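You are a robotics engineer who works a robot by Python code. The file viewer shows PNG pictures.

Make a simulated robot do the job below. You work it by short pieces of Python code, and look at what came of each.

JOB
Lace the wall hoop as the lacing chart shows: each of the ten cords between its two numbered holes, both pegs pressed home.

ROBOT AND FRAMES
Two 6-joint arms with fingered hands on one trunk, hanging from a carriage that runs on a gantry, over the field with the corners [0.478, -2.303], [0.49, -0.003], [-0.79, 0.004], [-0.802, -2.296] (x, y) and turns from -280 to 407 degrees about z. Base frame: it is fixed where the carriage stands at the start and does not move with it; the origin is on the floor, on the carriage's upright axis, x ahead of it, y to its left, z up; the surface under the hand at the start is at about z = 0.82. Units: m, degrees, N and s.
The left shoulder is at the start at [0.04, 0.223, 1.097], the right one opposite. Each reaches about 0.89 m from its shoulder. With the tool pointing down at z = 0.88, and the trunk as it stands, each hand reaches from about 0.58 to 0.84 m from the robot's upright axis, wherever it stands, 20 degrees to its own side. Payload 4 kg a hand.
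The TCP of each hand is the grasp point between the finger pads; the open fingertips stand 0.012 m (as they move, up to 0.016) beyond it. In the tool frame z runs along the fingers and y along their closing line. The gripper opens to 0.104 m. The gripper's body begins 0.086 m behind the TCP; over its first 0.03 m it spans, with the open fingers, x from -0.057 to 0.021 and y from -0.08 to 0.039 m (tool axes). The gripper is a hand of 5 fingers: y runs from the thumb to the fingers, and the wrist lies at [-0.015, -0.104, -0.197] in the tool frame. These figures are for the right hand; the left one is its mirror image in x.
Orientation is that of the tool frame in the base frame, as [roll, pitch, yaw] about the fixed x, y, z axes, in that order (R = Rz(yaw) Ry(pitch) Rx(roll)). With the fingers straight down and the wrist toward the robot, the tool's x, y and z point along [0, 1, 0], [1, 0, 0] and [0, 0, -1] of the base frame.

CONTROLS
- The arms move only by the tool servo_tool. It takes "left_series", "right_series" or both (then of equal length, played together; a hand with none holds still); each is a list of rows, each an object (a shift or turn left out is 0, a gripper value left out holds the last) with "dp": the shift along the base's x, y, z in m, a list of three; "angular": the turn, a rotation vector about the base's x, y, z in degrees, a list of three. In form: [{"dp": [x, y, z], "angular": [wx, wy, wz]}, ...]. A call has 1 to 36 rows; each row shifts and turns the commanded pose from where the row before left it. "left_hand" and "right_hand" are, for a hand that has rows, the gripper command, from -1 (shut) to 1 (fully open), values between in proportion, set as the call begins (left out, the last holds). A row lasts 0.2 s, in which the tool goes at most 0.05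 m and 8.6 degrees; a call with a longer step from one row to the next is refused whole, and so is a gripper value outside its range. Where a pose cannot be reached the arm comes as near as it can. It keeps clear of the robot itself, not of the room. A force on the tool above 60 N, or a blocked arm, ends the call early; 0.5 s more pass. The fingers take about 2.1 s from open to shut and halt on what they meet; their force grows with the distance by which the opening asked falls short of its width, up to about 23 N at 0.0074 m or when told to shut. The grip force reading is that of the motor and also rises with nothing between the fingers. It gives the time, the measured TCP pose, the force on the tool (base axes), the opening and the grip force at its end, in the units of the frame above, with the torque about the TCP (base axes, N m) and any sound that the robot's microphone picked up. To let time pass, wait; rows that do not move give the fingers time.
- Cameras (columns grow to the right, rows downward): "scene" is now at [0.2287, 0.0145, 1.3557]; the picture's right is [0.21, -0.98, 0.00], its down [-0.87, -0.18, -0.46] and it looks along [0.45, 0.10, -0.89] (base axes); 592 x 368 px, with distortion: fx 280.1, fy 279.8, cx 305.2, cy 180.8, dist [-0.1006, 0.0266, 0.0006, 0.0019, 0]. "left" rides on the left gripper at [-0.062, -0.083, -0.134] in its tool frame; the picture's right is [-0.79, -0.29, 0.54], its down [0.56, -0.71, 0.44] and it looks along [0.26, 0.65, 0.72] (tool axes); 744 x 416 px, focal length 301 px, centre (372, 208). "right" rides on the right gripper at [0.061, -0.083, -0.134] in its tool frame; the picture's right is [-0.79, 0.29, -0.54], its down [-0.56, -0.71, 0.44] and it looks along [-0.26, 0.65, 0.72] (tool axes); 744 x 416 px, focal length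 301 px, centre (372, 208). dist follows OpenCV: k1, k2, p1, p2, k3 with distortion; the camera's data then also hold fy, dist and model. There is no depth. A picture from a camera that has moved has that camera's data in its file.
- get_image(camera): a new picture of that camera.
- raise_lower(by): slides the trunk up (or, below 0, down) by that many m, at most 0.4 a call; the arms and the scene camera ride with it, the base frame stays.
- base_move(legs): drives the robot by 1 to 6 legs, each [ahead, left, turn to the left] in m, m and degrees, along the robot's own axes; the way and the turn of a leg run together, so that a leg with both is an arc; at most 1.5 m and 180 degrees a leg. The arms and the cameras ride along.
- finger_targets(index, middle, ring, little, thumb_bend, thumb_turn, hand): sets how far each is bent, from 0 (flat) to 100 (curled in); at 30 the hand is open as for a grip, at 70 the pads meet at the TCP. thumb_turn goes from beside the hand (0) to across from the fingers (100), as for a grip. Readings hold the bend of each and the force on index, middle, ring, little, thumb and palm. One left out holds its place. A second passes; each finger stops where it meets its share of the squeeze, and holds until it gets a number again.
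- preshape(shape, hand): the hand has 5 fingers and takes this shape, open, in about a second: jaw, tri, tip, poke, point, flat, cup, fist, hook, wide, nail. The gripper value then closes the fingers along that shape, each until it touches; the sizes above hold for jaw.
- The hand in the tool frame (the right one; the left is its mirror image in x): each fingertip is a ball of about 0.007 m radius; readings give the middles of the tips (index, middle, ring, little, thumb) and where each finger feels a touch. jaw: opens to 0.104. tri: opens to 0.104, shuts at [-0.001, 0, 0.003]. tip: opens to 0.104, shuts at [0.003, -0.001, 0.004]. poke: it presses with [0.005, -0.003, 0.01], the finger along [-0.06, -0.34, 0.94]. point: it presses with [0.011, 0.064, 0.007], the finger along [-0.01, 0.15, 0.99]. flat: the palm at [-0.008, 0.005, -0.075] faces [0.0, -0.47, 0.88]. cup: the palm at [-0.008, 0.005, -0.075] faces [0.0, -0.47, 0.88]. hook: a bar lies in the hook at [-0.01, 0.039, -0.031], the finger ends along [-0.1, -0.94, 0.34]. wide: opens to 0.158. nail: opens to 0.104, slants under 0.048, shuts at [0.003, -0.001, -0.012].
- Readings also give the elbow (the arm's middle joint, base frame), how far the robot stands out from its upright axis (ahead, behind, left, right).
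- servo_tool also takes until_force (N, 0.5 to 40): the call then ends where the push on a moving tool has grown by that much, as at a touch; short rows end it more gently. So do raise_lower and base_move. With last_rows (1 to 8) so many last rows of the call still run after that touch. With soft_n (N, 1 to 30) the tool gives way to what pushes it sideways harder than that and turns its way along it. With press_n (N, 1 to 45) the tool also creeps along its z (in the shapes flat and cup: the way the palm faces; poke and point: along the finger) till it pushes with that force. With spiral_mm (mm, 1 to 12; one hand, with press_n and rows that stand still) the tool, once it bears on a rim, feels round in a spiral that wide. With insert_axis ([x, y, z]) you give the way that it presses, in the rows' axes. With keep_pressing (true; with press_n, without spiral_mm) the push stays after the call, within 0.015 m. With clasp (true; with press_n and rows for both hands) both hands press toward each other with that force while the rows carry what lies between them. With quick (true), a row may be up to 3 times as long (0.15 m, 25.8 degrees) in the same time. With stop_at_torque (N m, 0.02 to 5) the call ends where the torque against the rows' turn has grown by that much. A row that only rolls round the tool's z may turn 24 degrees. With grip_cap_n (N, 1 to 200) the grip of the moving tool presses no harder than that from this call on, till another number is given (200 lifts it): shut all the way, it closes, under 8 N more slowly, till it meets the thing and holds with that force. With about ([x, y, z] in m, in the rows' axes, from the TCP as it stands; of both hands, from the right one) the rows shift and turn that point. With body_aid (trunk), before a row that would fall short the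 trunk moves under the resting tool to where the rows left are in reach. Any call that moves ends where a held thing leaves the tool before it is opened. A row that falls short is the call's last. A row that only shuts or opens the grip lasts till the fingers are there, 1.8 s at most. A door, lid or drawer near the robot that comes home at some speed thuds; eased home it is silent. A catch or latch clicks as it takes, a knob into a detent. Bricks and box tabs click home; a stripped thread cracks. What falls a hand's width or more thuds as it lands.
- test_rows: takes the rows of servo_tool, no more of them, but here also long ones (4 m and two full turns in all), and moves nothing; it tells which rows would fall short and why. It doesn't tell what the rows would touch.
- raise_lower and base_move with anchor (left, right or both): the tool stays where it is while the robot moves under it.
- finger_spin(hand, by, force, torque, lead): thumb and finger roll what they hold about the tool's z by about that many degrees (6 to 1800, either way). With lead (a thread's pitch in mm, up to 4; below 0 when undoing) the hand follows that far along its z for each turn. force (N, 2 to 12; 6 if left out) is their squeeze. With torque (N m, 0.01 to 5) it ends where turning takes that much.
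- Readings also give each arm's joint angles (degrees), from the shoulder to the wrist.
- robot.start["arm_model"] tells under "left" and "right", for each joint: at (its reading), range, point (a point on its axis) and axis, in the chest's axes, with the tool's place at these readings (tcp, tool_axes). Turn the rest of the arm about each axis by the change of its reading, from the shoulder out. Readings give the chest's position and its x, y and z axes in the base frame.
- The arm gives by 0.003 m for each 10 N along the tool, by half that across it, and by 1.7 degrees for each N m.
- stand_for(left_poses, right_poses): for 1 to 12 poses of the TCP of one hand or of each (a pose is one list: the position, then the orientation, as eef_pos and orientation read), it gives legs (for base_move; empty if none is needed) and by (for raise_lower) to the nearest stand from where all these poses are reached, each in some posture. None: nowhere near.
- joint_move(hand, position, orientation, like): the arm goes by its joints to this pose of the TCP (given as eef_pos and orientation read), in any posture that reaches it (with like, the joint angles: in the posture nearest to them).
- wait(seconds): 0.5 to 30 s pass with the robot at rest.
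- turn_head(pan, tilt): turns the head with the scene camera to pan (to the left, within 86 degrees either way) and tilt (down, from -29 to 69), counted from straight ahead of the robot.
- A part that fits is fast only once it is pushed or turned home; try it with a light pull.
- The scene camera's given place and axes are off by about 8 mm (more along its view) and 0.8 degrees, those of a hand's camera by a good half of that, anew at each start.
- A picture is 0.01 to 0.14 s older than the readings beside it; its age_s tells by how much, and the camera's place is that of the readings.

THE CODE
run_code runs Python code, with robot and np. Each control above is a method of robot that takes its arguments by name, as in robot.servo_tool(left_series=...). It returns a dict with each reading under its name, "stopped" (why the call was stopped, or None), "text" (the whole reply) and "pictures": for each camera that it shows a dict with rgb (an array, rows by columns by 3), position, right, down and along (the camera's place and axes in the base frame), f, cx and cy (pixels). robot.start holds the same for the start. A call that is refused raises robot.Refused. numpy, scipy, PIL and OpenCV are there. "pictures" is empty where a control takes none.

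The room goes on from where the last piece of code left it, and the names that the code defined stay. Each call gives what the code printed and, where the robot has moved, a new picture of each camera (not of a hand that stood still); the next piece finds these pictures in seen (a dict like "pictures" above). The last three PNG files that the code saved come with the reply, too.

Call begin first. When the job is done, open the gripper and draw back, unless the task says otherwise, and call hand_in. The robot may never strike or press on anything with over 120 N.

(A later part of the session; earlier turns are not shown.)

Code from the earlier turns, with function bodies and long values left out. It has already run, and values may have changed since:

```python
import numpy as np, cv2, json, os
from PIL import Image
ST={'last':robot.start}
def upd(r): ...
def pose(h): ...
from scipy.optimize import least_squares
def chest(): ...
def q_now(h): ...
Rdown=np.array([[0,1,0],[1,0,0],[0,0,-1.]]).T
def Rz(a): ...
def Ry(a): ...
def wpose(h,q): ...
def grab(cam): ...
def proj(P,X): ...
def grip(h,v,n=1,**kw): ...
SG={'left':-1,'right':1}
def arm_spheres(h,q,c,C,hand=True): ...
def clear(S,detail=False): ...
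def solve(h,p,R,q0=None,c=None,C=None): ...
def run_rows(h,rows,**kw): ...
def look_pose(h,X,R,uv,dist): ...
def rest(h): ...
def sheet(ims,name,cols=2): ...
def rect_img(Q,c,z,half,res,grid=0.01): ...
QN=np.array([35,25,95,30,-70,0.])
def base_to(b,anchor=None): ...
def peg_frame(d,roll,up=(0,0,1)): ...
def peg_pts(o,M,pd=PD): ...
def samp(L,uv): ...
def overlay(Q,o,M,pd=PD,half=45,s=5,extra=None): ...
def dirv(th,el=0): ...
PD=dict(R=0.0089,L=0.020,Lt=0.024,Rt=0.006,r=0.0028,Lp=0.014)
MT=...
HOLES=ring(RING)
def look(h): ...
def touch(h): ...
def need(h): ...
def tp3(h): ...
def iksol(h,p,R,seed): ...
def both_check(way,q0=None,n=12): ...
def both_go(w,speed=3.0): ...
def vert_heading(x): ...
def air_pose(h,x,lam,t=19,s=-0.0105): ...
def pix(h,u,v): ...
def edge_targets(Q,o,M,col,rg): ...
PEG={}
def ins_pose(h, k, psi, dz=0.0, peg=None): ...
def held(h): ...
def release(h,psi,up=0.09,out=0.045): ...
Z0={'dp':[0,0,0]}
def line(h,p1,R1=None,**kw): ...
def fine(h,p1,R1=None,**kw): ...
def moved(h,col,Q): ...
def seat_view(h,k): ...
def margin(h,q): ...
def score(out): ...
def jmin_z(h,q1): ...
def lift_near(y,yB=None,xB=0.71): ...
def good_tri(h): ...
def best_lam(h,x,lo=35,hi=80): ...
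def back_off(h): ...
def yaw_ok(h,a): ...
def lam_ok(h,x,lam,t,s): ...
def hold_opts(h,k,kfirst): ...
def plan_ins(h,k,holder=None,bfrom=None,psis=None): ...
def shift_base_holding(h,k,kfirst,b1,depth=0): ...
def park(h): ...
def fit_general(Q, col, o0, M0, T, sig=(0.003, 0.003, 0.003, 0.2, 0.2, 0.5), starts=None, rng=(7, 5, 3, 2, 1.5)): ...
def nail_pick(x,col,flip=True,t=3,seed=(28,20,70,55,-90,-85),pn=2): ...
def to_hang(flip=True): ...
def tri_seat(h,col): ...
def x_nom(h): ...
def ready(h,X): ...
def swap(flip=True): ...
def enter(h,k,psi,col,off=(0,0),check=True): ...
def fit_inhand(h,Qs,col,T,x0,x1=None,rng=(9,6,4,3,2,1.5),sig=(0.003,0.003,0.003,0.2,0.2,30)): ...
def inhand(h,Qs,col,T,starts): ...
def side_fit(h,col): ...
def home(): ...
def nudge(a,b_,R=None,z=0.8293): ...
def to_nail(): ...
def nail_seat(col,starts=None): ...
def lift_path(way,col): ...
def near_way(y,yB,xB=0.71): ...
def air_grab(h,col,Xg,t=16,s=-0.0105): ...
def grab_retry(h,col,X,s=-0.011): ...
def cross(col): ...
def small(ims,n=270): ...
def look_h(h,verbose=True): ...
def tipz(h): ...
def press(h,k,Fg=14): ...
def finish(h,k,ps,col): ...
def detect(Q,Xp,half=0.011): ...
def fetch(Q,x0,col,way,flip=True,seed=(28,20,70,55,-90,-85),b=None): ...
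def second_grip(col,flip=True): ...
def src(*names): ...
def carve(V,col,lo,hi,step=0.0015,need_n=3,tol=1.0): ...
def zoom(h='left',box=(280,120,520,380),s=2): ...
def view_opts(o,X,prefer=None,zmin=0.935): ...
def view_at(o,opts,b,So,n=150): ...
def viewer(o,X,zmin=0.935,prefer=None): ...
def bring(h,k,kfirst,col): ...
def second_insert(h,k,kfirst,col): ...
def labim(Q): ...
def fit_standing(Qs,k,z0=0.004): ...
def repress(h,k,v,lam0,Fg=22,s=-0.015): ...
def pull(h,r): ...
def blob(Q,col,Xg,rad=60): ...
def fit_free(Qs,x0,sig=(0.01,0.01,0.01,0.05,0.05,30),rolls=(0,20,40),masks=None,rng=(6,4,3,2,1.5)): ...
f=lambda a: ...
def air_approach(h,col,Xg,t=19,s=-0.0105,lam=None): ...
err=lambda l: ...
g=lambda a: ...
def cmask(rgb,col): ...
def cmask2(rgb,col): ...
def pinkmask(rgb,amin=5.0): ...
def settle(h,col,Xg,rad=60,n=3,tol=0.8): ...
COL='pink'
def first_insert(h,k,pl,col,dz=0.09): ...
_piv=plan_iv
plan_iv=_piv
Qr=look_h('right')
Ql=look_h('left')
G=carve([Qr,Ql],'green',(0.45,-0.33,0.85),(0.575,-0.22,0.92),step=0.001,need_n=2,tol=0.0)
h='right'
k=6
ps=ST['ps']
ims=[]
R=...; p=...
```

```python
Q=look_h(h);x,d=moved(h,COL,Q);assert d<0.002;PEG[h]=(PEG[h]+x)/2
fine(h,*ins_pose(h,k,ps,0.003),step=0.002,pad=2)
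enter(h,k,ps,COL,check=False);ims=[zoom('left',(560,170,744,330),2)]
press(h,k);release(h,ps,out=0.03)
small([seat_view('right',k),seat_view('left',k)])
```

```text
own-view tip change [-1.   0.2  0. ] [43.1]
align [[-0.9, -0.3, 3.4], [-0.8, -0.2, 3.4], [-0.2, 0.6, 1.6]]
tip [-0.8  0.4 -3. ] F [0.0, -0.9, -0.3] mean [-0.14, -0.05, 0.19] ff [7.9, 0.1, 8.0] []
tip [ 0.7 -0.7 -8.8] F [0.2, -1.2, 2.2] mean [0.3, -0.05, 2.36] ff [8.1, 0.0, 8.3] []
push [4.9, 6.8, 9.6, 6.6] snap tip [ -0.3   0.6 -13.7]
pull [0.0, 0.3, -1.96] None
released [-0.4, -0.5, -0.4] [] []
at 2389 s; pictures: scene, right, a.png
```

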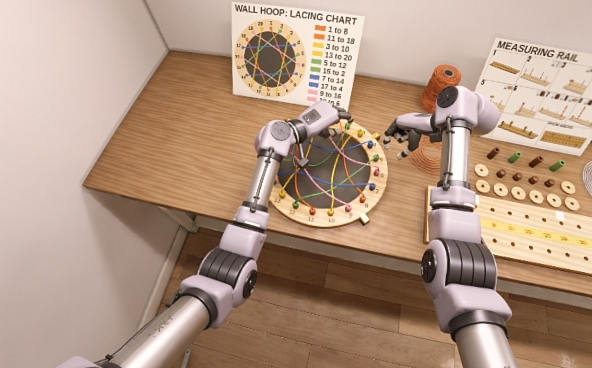

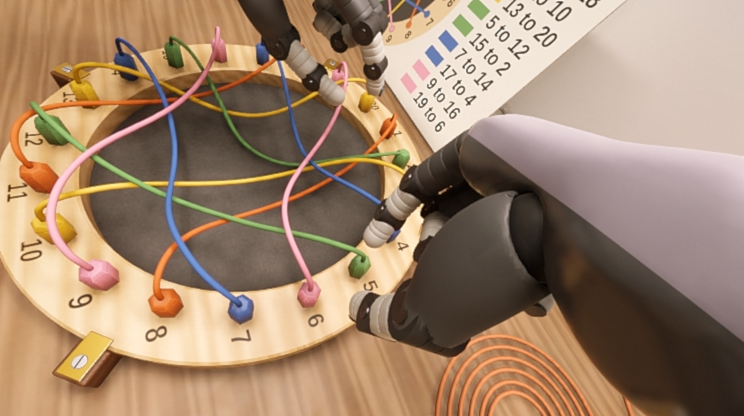

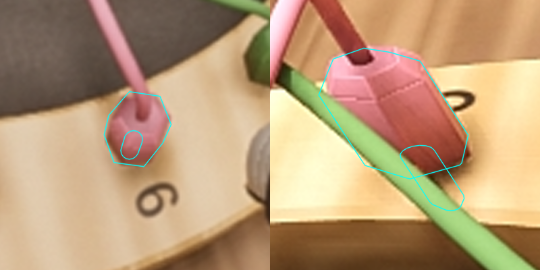

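```python
for h in('right','left'):
    if pose(h)[0][2]<0.97: line(h,pose(h)[0]+[0,-SG[h]*0.015,0.03])
    park(h)
base_to([-0.14,-0.16,0,1.295]);VV=[]
def try_view(h,X,yaw,pit,uv,d):
    R=Rz(SG[h]*yaw)@Ry(pit)@Rdown;p=look_pose(h,X,R,pix(h,*uv),d);q,e=solve(h,p,R,QN);ck=both_check([{h:q}])[0]
    ok=e<1e-3 and margin(h,q)>1.5 and p[2]>0.945 and jmin_z(h,q)>0.94 and ck[0]>0.04 and ck[1]>0.035
    print(h,p.round(3),round(e,4),round(margin(h,q)),ck[:2],ok)
    if ok: both_go({h:q});rest(h);VV.append(look(h))
    return ok
C0=[0.512,-0.163,0.85]
try_view('left',C0,40,0,(560,250),0.36)
try_view('left',C0,45,-25,(570,200),0.36)
park('left')
try_view('right',C0,40,0,(560,250),0.36)
try_view('right',C0,45,-25,(570,200),0.36)
park('right');VV+=[look('left'),look('right')]
sheet([rect_img(Q,C0[:2],0.855,0.2,0.0006,grid=0.1) for Q in(VV[0],VV[2])],'a.png',2)
```

```text
base [-0.1397 -0.1604  0.0115  1.2938]
left [ 0.563 -0.057  1.05 ] 0.0 8 (np.float64(0.327), np.float64(0.165)) True
left [0.524 0.036 0.988] 0.0 25 (np.float64(0.33), np.float64(0.165)) True
right [ 0.563 -0.266  1.059] 0.0 9 (np.float64(0.328), np.float64(0.148)) True
right [ 0.521 -0.361  0.998] 0.0 26 (np.float64(0.331), np.float64(0.143)) True
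at 2418 s; pictures: scene, right, left, a.png
```

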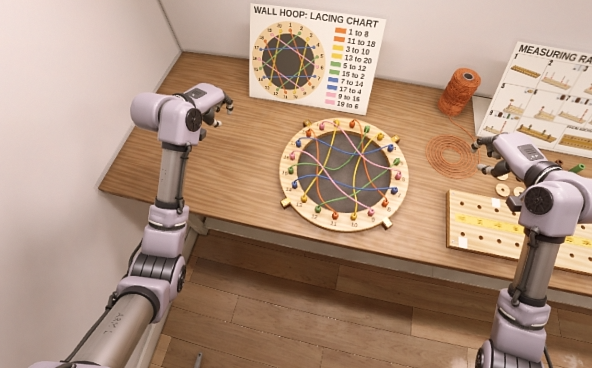

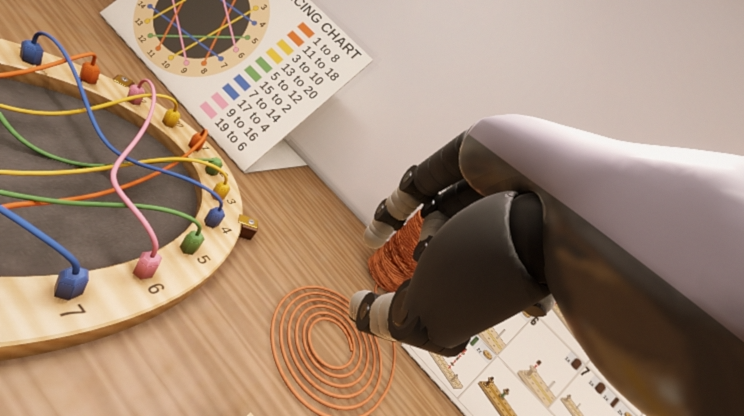

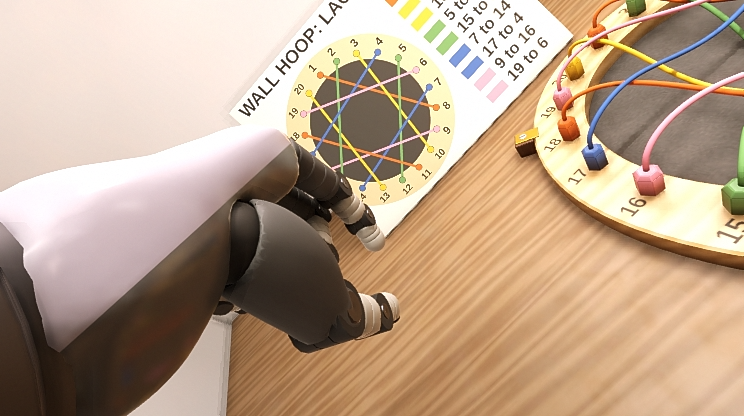

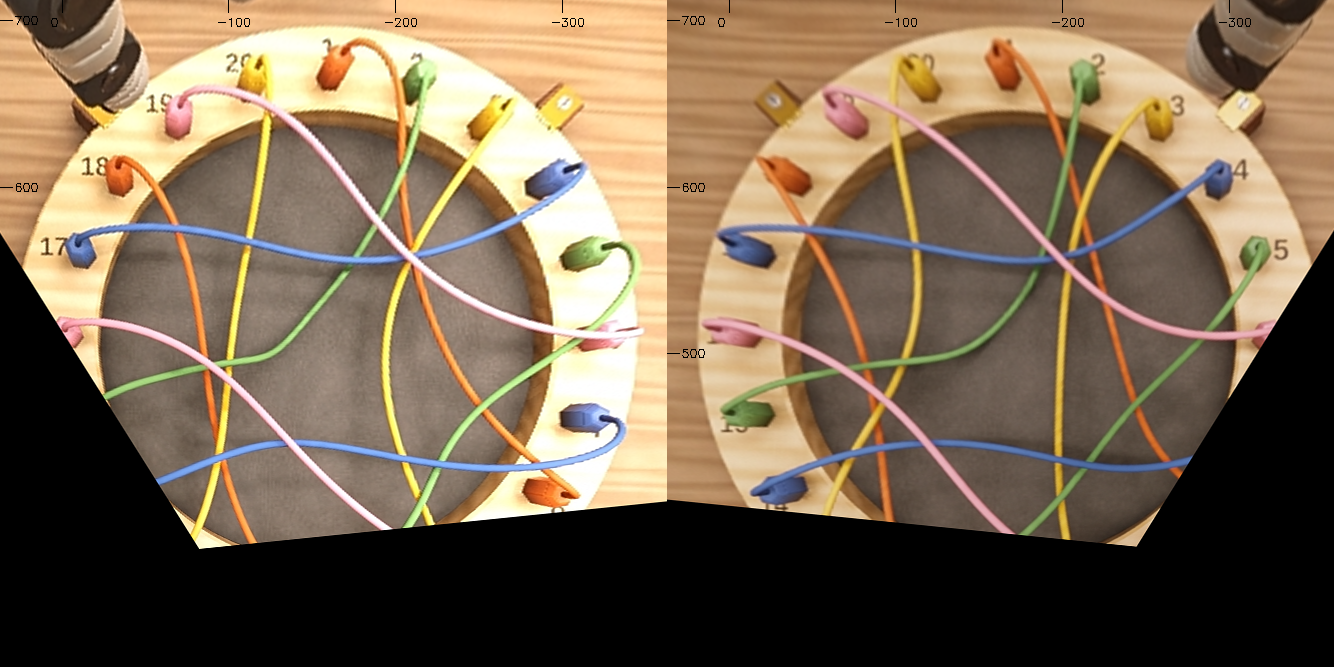

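```python
try_view('left',[0.66,-0.16,0.85],35,-20,(560,150),0.27)
try_view('right',[0.65,-0.22,0.85],35,-20,(560,150),0.27) if False else None
park('left');try_view('right',[0.66,-0.19,0.85],35,-20,(560,150),0.27);park('right')
base_to([-0.27,-0.16,0,1.295])
try_view('left',[0.43,-0.05,0.85],40,-25,(560,160),0.27)
try_view('left',[0.38,-0.16,0.85],35,-10,(560,200),0.28);park('left')
try_view('right',[0.43,-0.28,0.85],40,-25,(560,160),0.27)
try_view('right',[0.38,-0.16,0.85],35,-10,(560,200),0.28);park('right')
CH={1:'orange',8:'orange',11:'orange',18:'orange',3:'yellow',10:'yellow',13:'yellow',20:'yellow',5:'green',12:'green',15:'green',2:'green',7:'blue',14:'blue',17:'blue',4:'blue',9:'pink',16:'pink',19:'pink',6:'pink'}
pd0=dict(PD)
def seat_z(k):
    X=HOLES[k-1];col=CH[k];Qs=[]
    for Q in VV:
        u=proj(Q,X+[0,0,0.012])[0]
        if 30<u[0]<714 and 30<u[1]<386 and samp(cmask2(Q['rgb'],col),u[None,None]+np.array([[[0,0],[3,0],[-3,0],[0,3],[0,-3]]])).mean()>0.55: Qs.append(Q)
    Qs.sort(key=lambda Q:np.linalg.norm(Q['position']-X));Qs=Qs[:5];best=None
    fn=lambda v:(X+[v[2],v[3],v[0]],peg_frame([0,0,-1.],v[1]));sig=np.array([0.005,30,0.0006,0.0006])
    for rl in(0,20,40):
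      for z0 in(0,0.004):
        v0=np.array([z0,rl,0,0.]);v=v0.copy()
        for rg in(4,2.5,1.5):
            TT=[edge_targets(Q,*fn(v),col,rg) for Q in Qs];TT=[(S[S[:,0]==0],tg[S[:,0]==0],w[S[:,0]==0]) for S,tg,w in TT];w=np.concatenate([t[2] for t in TT]);c=max(0.7,rg/3)
            def errs(v):
                B,_=peg_pts(*fn(v));out=[]
                for Q,(S,tg,_w) in zip(Qs,TT):
                    u=proj(Q,B);pt=u[S[:,1].astype(int)]*(1-S[:,3:4])+u[S[:,2].astype(int)]*S[:,3:4];out.append(((pt-tg)*S[:,6:8]).sum(1))
                return np.concatenate(out)
            v=least_squares(lambda v:(lambda e:np.r_[w*np.sign(e)*np.sqrt(np.log1p((e/c)**2))*c/0.8,(v-v0)/sig])(errs(v)),v,x_scale=sig,max_nfev=6).x
        sc=(w*np.exp(-0.5*(errs(v)/0.6)**2)).sum()
        if best is None or sc>best[0]: best=(sc,v)
    Ql=min(Qs[:4],key=lambda Q:(Q['position'][2]-X[2])/np.linalg.norm(Q['position']-X)+np.linalg.norm(Q['position']-X))
    u=proj(Ql,X+[0,0,0.01])[0];im=cv2.resize(cv2.getRectSubPix(Ql['rgb'],(70,70),tuple(map(float,u))),(245,245),interpolation=cv2.INTER_CUBIC);cv2.putText(im,str(k),(4,22),0,0.8,(255,0,0),2)
    return best[1][0]*1000,len(Qs),best[0],im
res=[seat_z(k) for k in range(1,21)]
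print([(k+1,round(float(r[0]),1),r[1]) for k,r in enumerate(res)]);sheet([r[3] for r in res],'a.png',5)
Image.fromarray(cv2.resize(grab('scene')['rgb'],None,fx=2,fy=2,interpolation=cv2.INTER_CUBIC)).save('b.png')
```

```text
left [0.677 0.002 0.908] 0.0348 1 (np.float64(0.336), np.float64(0.105)) False
right [ 0.675 -0.351  0.917] 0.0292 0 (np.float64(0.336), np.float64(0.06)) False
base [-0.2687 -0.1595  0.0115  1.2946]
left [0.457 0.108 0.906] 0.0 31 (np.float64(0.336), np.float64(0.094)) False
left [ 0.409 -0.028  0.952] 0.0 9 (np.float64(0.333), np.float64(0.154)) True
right [ 0.454 -0.438  0.916] 0.0 32 (np.float64(0.336), np.float64(0.049)) False
right [ 0.408 -0.29   0.961] 0.0 9 (np.float64(0.333), np.float64(0.144)) True
[(1, 0.4, 5), (2, -0.4, 3), (3, -0.3, 5), (4, 0.1, 5), (5, -1.0, 5), (6, 1.3, 3), (7, 0.2, 5), (8, -0.0, 3), (9, -0.3, 2), (10, 0.3, 2), (11, -0.2, 2), (12, 2.3, 2), (13, -1.5, 2), (14, 2.9, 3), (15, 0.2, 4), (16, 0.5, 5), (17, -0.5, 5), (18, 0.3, 5), (19, 1.0, 5), (20, 1.5, 5)]
at 2431 s; pictures: scene, right, left, a.png, b.png
```

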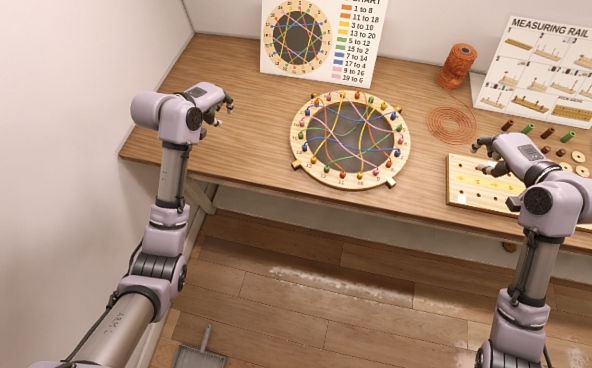

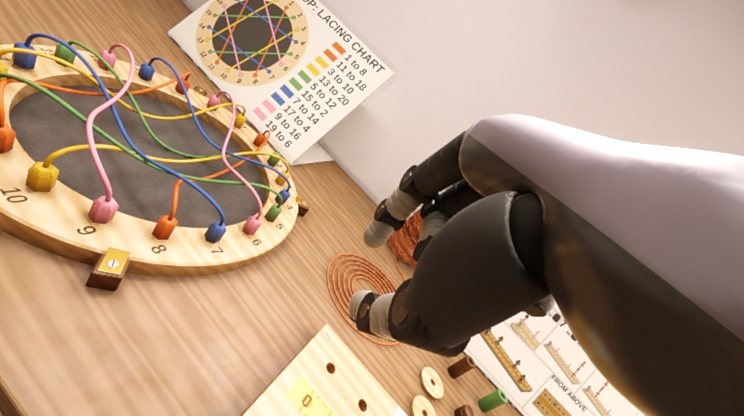

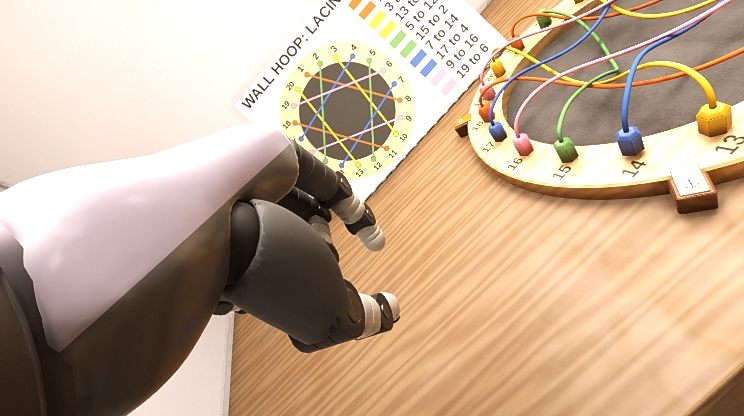

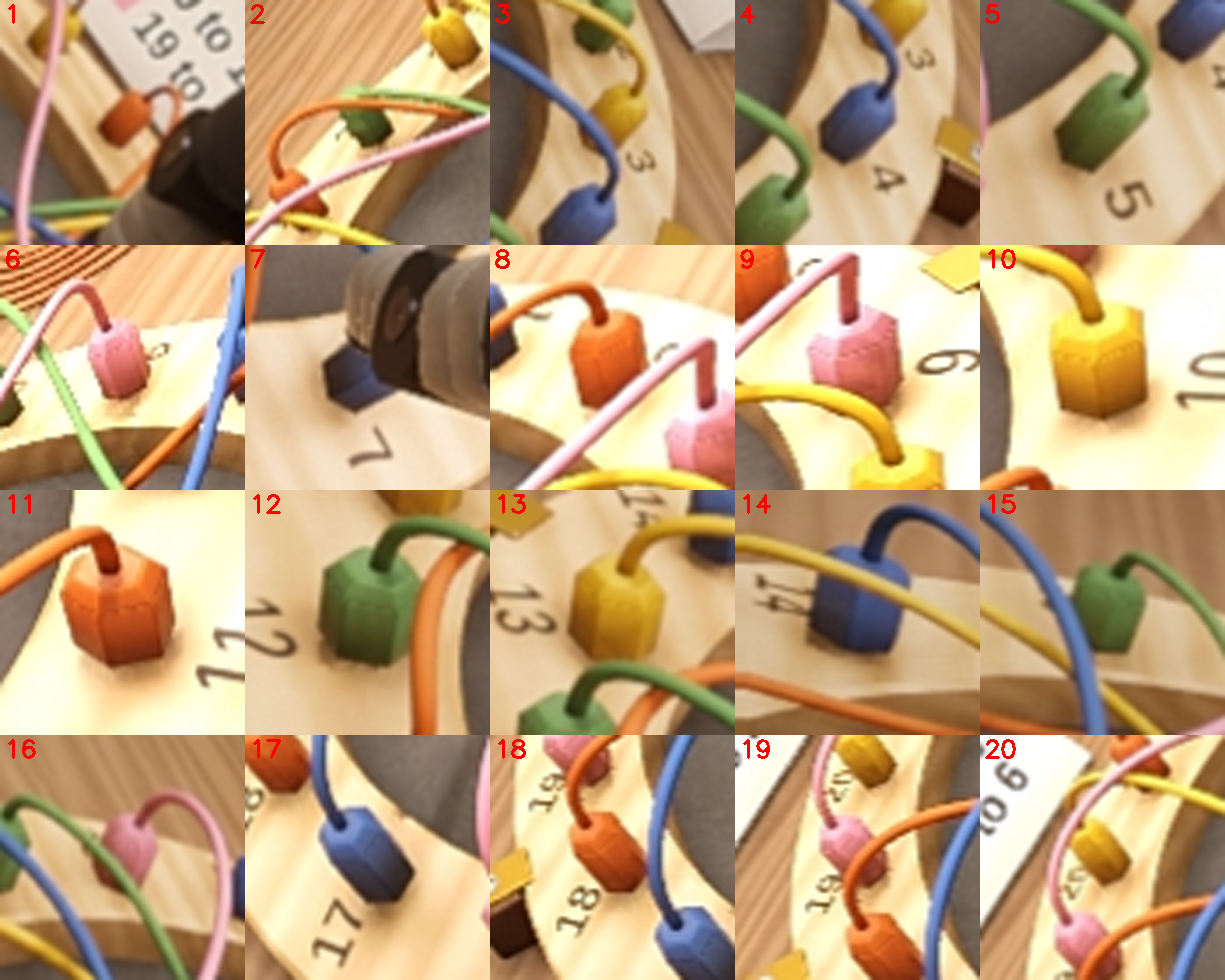

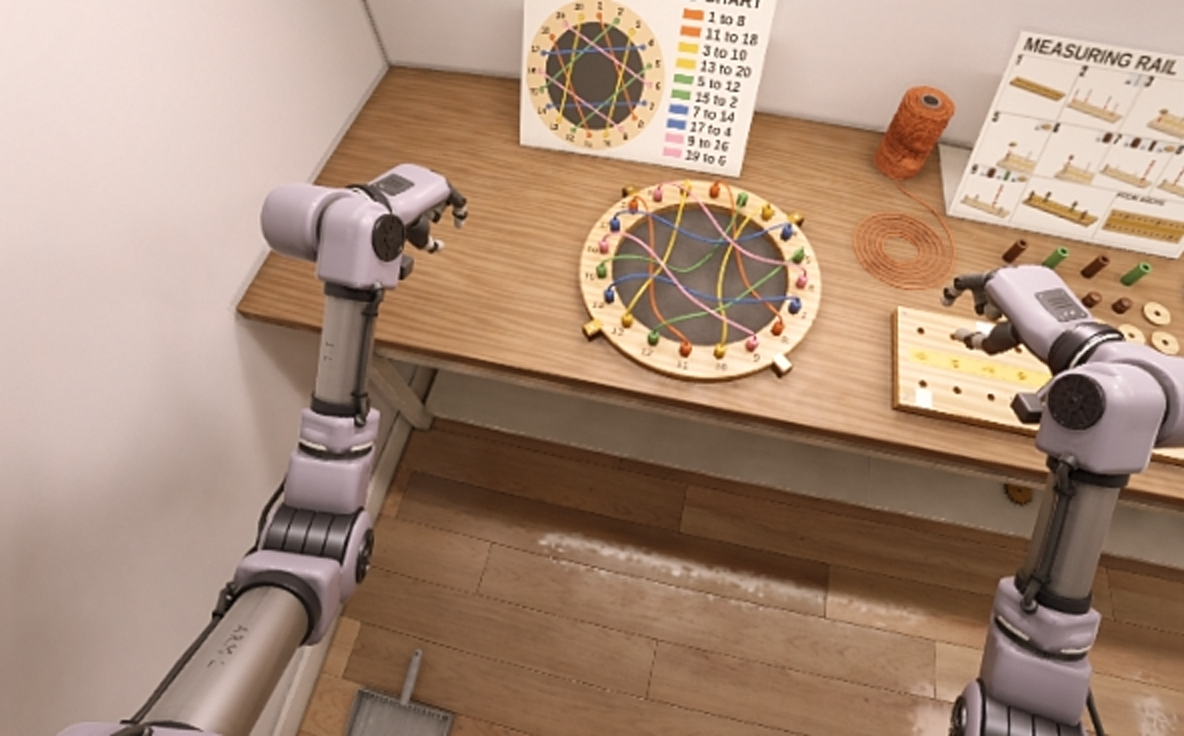

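```python
def low_view(h,X,elmax=20):
    L=[];X=np.array(X);c,C=chest()
    for yaw in(0,15,30,45,60):
        for pit in(-30,-45,-60):
            for uv in((600,70),(620,140),(640,220),(520,90),(520,200),(600,300)):
                for d in(0.2,0.24,0.28):
                    R=Rz(SG[h]*yaw)@Ry(pit)@Rdown;p=look_pose(h,X,R,pix(h,*uv),d);v=p+R@MT[h][0]-X;el=np.degrees(np.arcsin(v[2]/np.linalg.norm(v)))
                    rr=np.hypot(p[0]-0.512,p[1]+0.163)
                    if not 6<el<elmax or p[2]<(0.955 if rr<0.26 else 0.895): continue
                    L.append((el+d*100,p,R,el,d))
    L.sort(key=lambda a:a[0])
    for _,p,R,el,d in L:
        q,e=solve(h,p,R,QN)
        if e>1e-3 or margin(h,q)<2: continue
        q0=q_now(h);ok=True
        for t in np.linspace(0,1,10):
            S=arm_spheres(h,q0+(q-q0)*t,c,C);pt=wpose(h,q0+(q-q0)*t)[0];S=np.r_[S,[np.r_[pt,0.04]]]
            near=np.hypot(S[:,0]-0.512,S[:,1]+0.163)<0.2+S[:,3]
            if clear(S)<0.025 or (near&(S[:,2]-S[:,3]<0.912)).any(): ok=False;break
        if ok and both_check([{h:q}])[0][0]>0.04:
            print(h,p.round(3),round(el),d);both_go({h:q});rest(h);return look(h)
    print('none')
base_to([-0.36,-0.14,0,1.295])
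ims=[]
for X,ks in(([0.40,-0.05,0.85],(15,14,13)),([0.36,-0.13,0.85],(13,12,11))):
    Q=low_view('left',X)
    if Q is None: continue
    VV.append(Q)
    for k in ks:
        u=proj(Q,HOLES[k-1]+[0,0,0.01])[0];im=cv2.resize(cv2.getRectSubPix(Q['rgb'],(90,90),tuple(map(float,u))),(360,360),interpolation=cv2.INTER_CUBIC);cv2.putText(im,str(k),(4,22),0,0.8,(255,0,0),2);ims.append(im)
if ims: sheet(ims,'a.png',3)
```

```text
base [-0.3608 -0.1409  0.0115  1.2961]
left [0.376 0.078 0.896] 12 0.2
posture differs left [ 23.9   0.3  69.2  67.2   0.1 -67.4] [ 25.4873  -5.2631  54.2432   5.5098  17.4406 -10.2458]
left [0.306 0.044 0.913] 12 0.28
at 2442 s; pictures: scene, right, left, a.png
```

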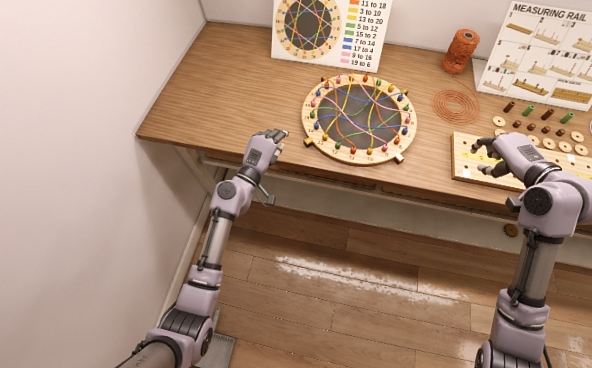

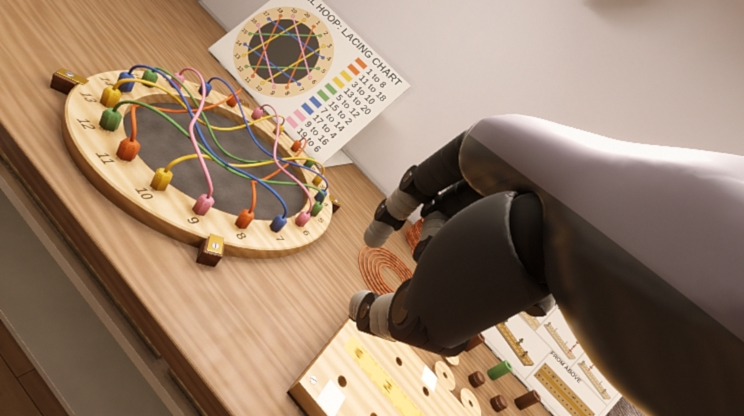

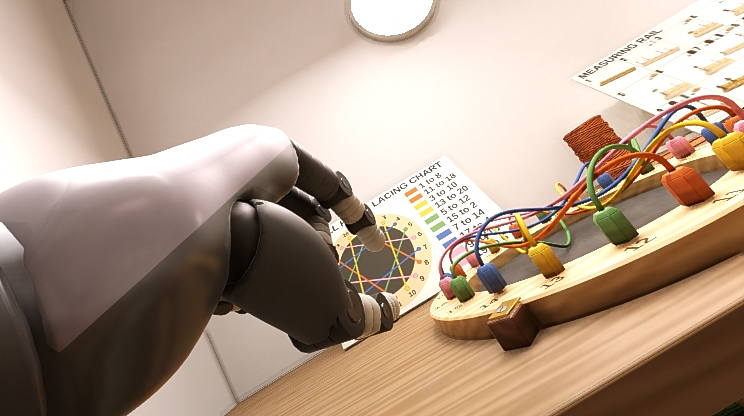

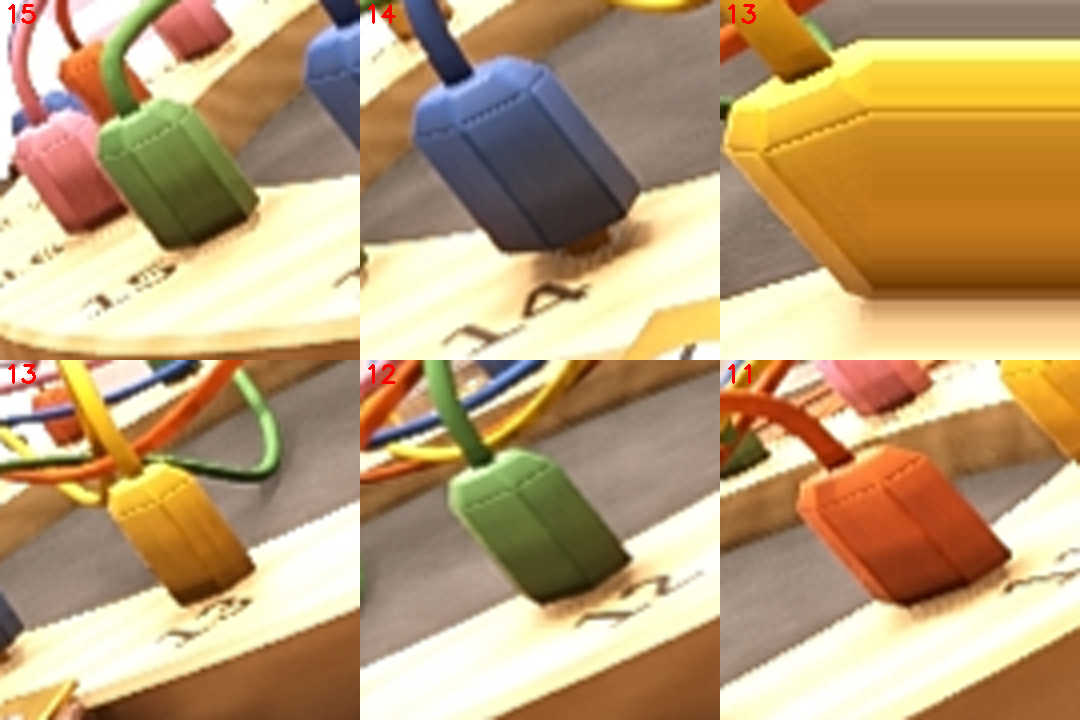

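```python
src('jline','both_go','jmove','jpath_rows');print(q_now('left'),pose('left')[0],ST['last']['left_joint angles'])
```

```text
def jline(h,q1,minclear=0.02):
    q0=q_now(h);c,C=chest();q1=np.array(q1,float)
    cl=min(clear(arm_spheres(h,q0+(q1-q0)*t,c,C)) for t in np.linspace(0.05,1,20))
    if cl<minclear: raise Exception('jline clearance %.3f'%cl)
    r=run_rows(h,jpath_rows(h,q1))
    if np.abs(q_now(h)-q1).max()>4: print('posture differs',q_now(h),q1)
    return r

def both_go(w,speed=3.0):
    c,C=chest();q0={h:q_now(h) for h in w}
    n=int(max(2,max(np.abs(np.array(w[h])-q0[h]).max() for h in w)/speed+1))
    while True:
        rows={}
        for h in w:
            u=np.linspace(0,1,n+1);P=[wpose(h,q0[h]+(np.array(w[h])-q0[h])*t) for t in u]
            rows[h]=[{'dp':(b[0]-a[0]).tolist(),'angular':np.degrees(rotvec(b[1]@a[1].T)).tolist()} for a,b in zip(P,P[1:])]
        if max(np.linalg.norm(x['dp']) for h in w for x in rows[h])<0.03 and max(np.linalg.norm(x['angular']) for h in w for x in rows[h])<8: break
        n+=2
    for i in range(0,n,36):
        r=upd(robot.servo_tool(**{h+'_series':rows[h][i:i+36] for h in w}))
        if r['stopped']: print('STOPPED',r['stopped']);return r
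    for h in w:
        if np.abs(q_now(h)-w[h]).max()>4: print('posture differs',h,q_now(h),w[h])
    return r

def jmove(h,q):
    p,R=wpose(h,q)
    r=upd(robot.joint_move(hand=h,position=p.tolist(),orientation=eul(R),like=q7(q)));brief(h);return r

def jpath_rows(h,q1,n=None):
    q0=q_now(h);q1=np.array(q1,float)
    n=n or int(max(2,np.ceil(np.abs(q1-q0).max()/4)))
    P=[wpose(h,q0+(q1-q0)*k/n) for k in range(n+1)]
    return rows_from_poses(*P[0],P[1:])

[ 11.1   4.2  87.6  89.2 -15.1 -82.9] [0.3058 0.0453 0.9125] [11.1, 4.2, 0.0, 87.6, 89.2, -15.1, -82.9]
at 2442 s; pictures: none, as the robot has not moved
```

```python
h='left';k=14
p,R=pose(h);line(h,p+[0,0.02,0.07],Rz(-20)@Ry(-22)@Rdown,step=0.012,astep=3);print(q_now(h));park(h)
base_to([-0.22,-0.153,0,1.295]);grip(h,-0.5,2,grip_cap_n=200);print(ST['last']['left_shape'])
x=np.r_[HOLES[13][:2],0.846,0,0,10];p,R=air_pose(h,x,40,15,-0.015)
q=iksol(h,p+dirv(40)*0.03+[0,0,0.075],R,QN);print(q,jmin_z(h,q));both_go({h:q});rest(h);Q1=look(h)
fine(h,p+dirv(40)*0.03+[0,0,0.045],R,step=0.008,pad=3);Q2=look(h)
v,info,fn=fit_standing([Q1,Q2]+VV[-2:-1],14);print(v,info)
sheet([overlay(Q,*fn(v),half=50,s=4) for Q in(Q1,Q2,VV[-2])],'a.png',3)
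```

```text
[ 27.3  -0.8  95.3  18.2 -66.3 -18.5]
base [-0.2189 -0.1531  0.0057  1.2959]
tip
[ 52.4304  -0.9525  52.5974  35.6699 -88.4686 -39.9027] 0.9381735448945374
[ 0.0024 11.8211  0.0001  0.0001] {'n': 201, 'med': 0.22, 'inl': 0.92, 'sd': array([0.0001, 2.2037, 0.0001, 0.0001])}
at 2455 s; pictures: scene, right, left, a.png
```

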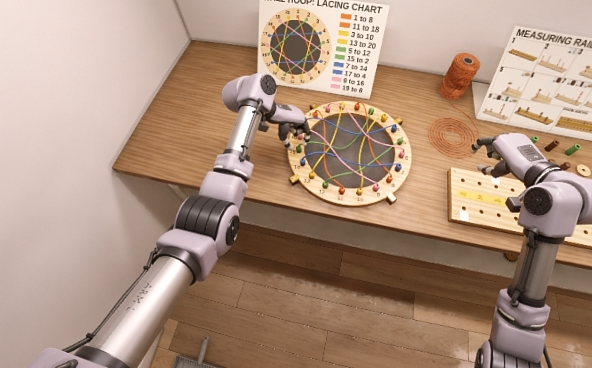

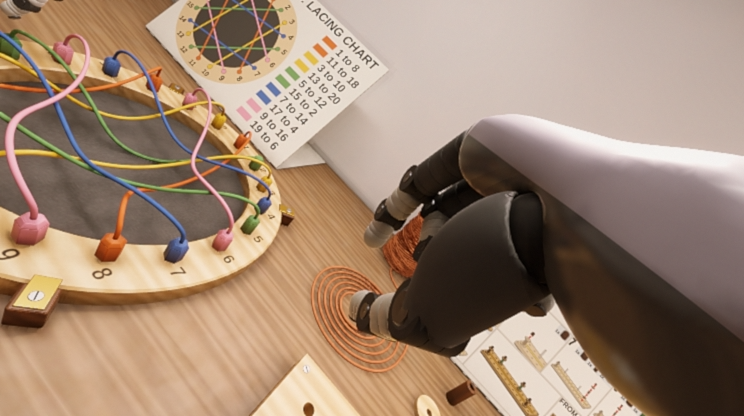

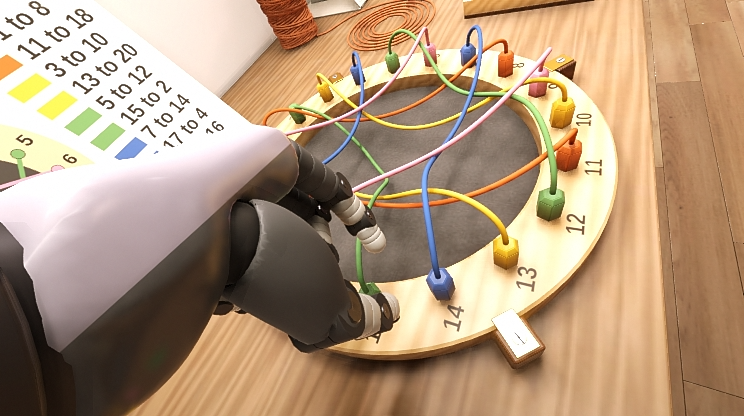

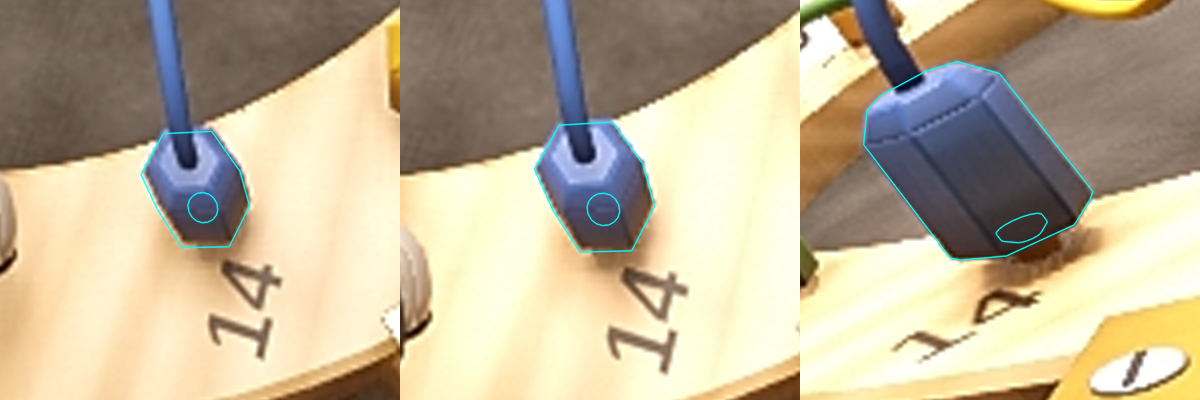

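```python
def press_home(h,k,v,lam0,Fg=22,s=-0.015,Fmax=15):
    x=np.r_[HOLES[k-1][:2],HOLES[k-1][2]+v[0],0,0,v[1]]
    err=lambda l:(l+SG[h]*104+30-vert_heading(x)+30)%60-30
    LL=[l for l in np.arange(lam0-30,lam0+31,2) if (lambda q,e:e<1e-3 and margin(h,q)>2)(*solve(h,*air_pose(h,x,l,15,s)))]
    lam=min(LL,key=lambda l:abs(err(l))+0.1*abs(l-lam0));print('lam',lam,err(lam))
    p,R=air_pose(h,x,lam,15,s)
    fine(h,p+dirv(lam)*0.012+[0,0,0.035],R,step=0.006,astep=3,pad=1)
    r=fine(h,p+dirv(lam)*0.006+[0,0,0.012],R,step=0.004,pad=1,until_force=3);assert not r['stopped']
    r=fine(h,p,R,step=0.003,pad=2,until_force=3);assert not r['stopped'];look(h);fine(h,p,R,step=0.002,pad=2)
    grip(h,-1,8,grip_cap_n=8);need(h);grip(h,-1,3,grip_cap_n=Fg);r=run_rows(h,[Z0]*3);tp3(h);log=[]
    for it in range(14):
        F=np.array(r[h+'_mean force']);lat=np.clip(F[:2]*0.0001,-0.0003,0.0003)*(np.abs(F[:2])>2)
        r=run_rows(h,[{'dp':[lat[0],lat[1],-0.0012]}]+[Z0]*3)
        zt=(pose(h)[0]+np.array(r[h+'_fingertips'])[[0,4]]@pose(h)[1].T)[:,2].min();log.append((round(r[h+'_mean force'][2],1),round((zt-0.843)*1000,1),r.get('heard')))
        if r[h+'_mean force'][2]>Fmax or not held(h) or zt<0.8505: break
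    print([(a,float(b),c) for a,b,c in log]);log=[]
    for it in range(10):
        r=run_rows(h,[{'dp':[0,0,0.0013]}]+[Z0]*3);log.append(round(r[h+'_mean force'][2],1))
        if r[h+'_mean force'][2]<5: break
    print('unload',log);release(h,lam+SG[h]*90,out=0.025)
press_home('left',14,v,38)
Q=look('left');sheet([overlay(Q,HOLES[13],peg_frame([0,0,-1],v[1]),half=50,s=5)],'a.png',1)
```

```text
lam 32 -0.17893769054434472
left w 0.0071 ff [20.6, 0.0, 20.7] gf 22.0 tips [[-6.1, 10.1, 3.4], [10.2, -1.8, -58.1], [4.9, -10.7, 1.8]] ['left_touch: [[-0.0036, 0.0062, 0.0045], -, -, -, [0.0037, -0.0066, 0.0033]]']
[(1.3, 14.9, None), (4.8, 16.3, None), (6.8, 16.0, None), (8.6, 14.6, None), (9.2, 14.2, None), (10.8, 13.5, None), (10.2, 13.7, None), (11.5, 12.4, None), (13.3, 12.1, None), (15.3, 10.6, None)]
unload [11.2, 9.3, 6.7, 4.7]
released [0.1, -0.5, 0.0] [] []
at 2482 s; pictures: scene, left, a.png
```

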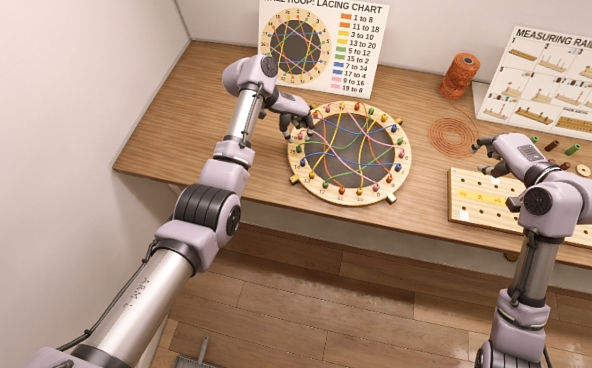

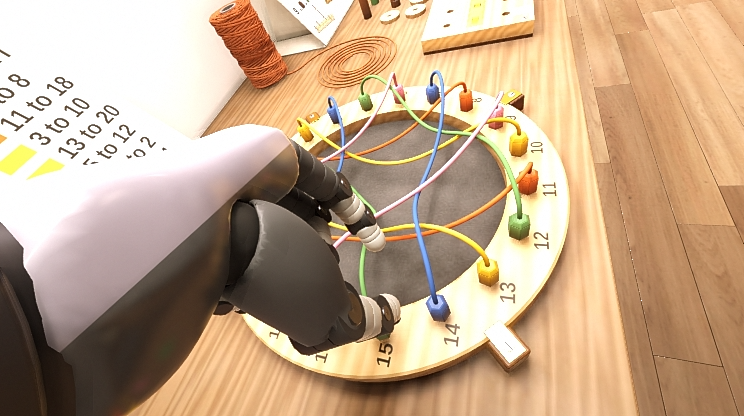

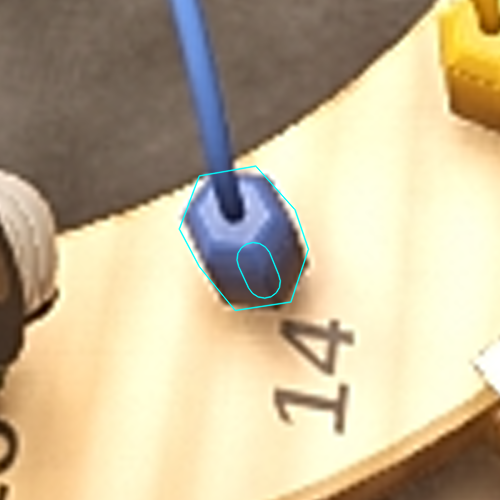

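```python
def low_view(h,X,elmax=16,hd=None,ds=(0.2,0.24,0.28,0.33)):
    L=[];X=np.array(X);c,C=chest()
    for yaw in(0,15,30,45,60,75):
        for pit in(-30,-45,-60):
            for uv in((600,70),(620,140),(640,220),(520,90),(520,200),(600,300)):
                for d in ds:
                    R=Rz(SG[h]*yaw)@Ry(pit)@Rdown;p=look_pose(h,X,R,pix(h,*uv),d);v=p+R@MT[h][0]-X;el=np.degrees(np.arcsin(v[2]/np.linalg.norm(v)))
                    rr=np.hypot(p[0]-0.512,p[1]+0.163)
                    if not 6<el<elmax or p[2]<(0.96 if rr<0.26 else 0.895): continue
                    a=np.degrees(np.arctan2(v[1],v[0]))
                    L.append((el+d*100+(0 if hd is None else 0.2*abs((a-hd+180)%360-180)),p,R,el,d,a))
    L.sort(key=lambda a:a[0])
    for _,p,R,el,d,a in L:
        q,e=solve(h,p,R,QN)
        if e>1e-3 or margin(h,q)<2 or q[4]>-18 or q[2]<20: continue
        q0=q_now(h);ok=True
        for t in np.linspace(0.1,1,10):
            S=arm_spheres(h,q0+(q-q0)*t,c,C);pt=wpose(h,q0+(q-q0)*t)[0];S=np.r_[S,[np.r_[pt,0.04]]]
            near=np.hypot(S[:,0]-0.512,S[:,1]+0.163)<0.2+S[:,3]
            if clear(S)<0.028 or (near&(S[:,2]-S[:,3]<0.912)).any(): ok=False;break
        if ok and both_check([{h:q}])[0][0]>0.04:
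            print(h,p.round(3),round(el),d,round(a));both_go({h:q});rest(h);return look(h)
    print('none')
def crops(Q,ks,s=300):
    out=[]
    for k in ks:
        X=HOLES[k-1]+[0,0,0.008];u=proj(Q,X)[0];w=int(0.052*Q['f']/((X-Q['position'])@Q['along']))
        up=proj(Q,X+[0,0,0.01])[0]-u;ang=np.degrees(np.arctan2(up[0],-up[1]))
        A=cv2.getRotationMatrix2D((float(u[0]),float(u[1])),ang,s/w);A[:,2]+=s/2-u
        im=cv2.warpAffine(Q['rgb'],A,(s,s),flags=cv2.INTER_CUBIC);v=Q['position']-HOLES[k-1]
        cv2.putText(im,'%d el%d'%(k,np.degrees(np.arcsin(v[2]/np.linalg.norm(v)))),(4,22),0,0.7,(255,0,0),2);out.append(im)
    return out
def up_park(h):
    p,R=pose(h)
    if p[2]<0.97: line(h,[p[0],p[1],0.975],step=0.015)
    park(h)
up_park('left');base_to([-0.30,-0.12,0,1.295]);ims=[];LV=[]
Q=low_view('left',[0.44,-0.02,0.85],hd=140)
if Q is not None: LV.append(Q);ims+=crops(Q,(13,14,15,16))
up_park('left');base_to([-0.14,-0.08,0,1.295])
Q=low_view('left',[0.57,-0.02,0.85],hd=110)
if Q is not None: LV.append(Q);ims+=crops(Q,(16,17,18,19))
sheet(ims,'a.png',4)
```

```text
base [-0.2981 -0.121  -0.0859  1.295 ]
left [0.45  0.11  0.896] 12 0.2 146
base [-0.1427 -0.0799 -0.0057  1.2959]
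left [0.588 0.133 0.905] 12 0.24 131
at 2512 s; pictures: scene, right, left, a.png
```

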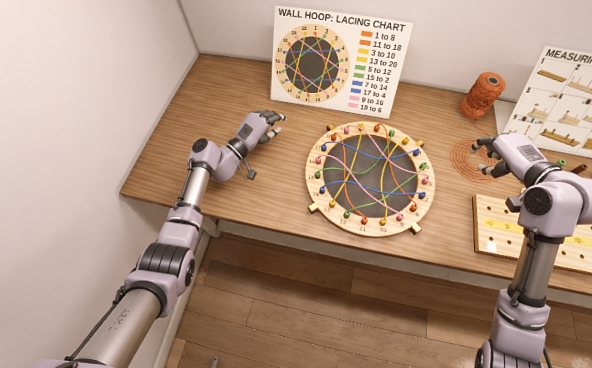

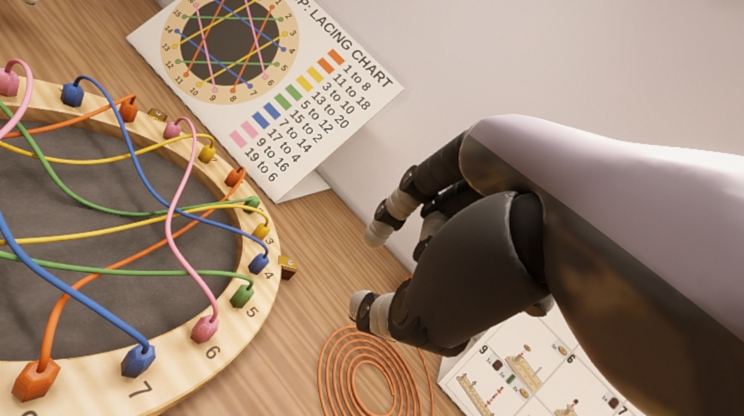

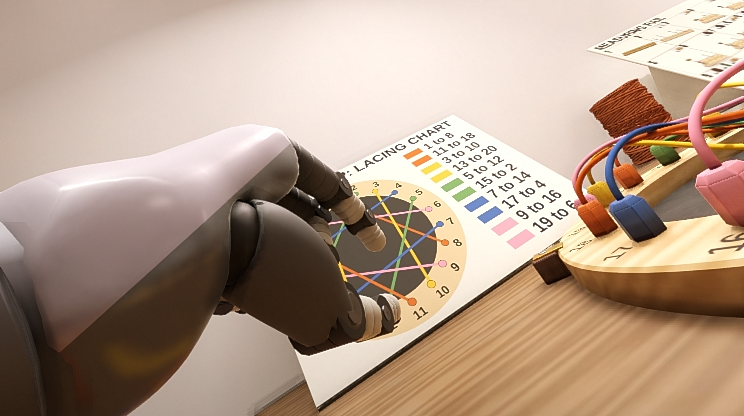

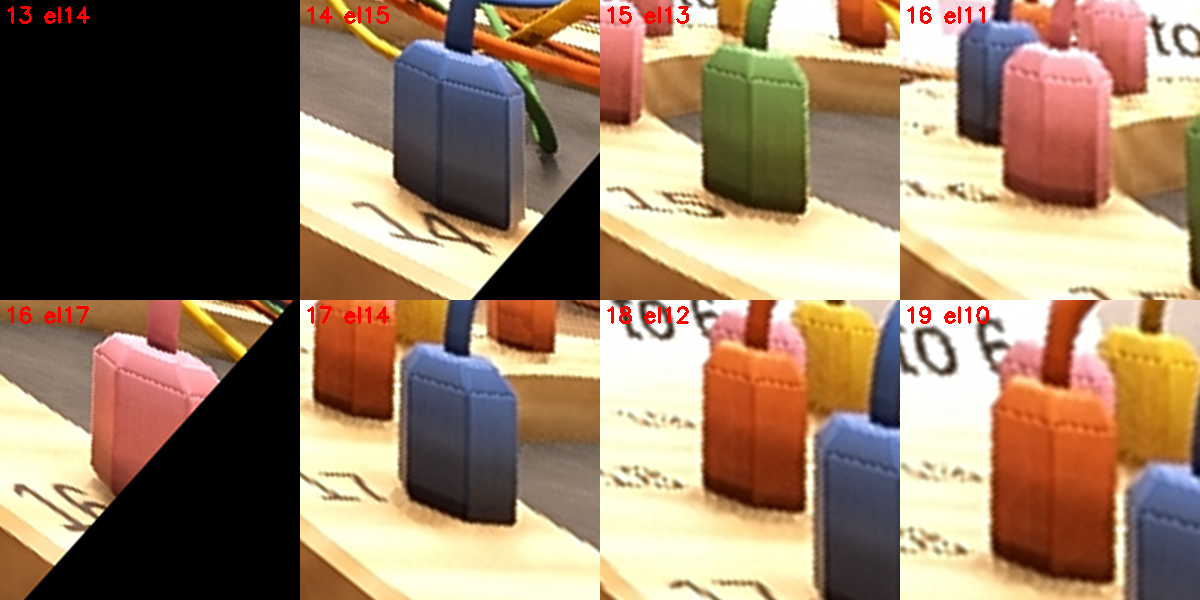

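```python
ims=crops(LV[-1],(20,1,2,3))
up_park('left');base_to([-0.06,-0.03,0,1.295])
Q=low_view('left',[0.66,-0.10,0.85],hd=95,elmax=18)
if Q is not None: LV.append(Q);ims+=crops(Q,(19,20,1,2))
up_park('left');base_to([-0.14,-0.24,0,1.295])
Q=low_view('right',[0.58,-0.30,0.85],hd=-110,elmax=20)
if Q is not None: LV.append(Q);ims+=crops(Q,(3,4,5,6))
sheet(ims,'a.png',4)
```

```text
base [-0.061  -0.0288 -0.0057  1.2955]
left [0.678 0.053 0.905] 12 0.24 131
base [-0.1405 -0.2404 -0.0172  1.295 ]
right [ 0.495 -0.426  0.898] 17 0.28 -157
at 2540 s; pictures: scene, right, left, a.png
```

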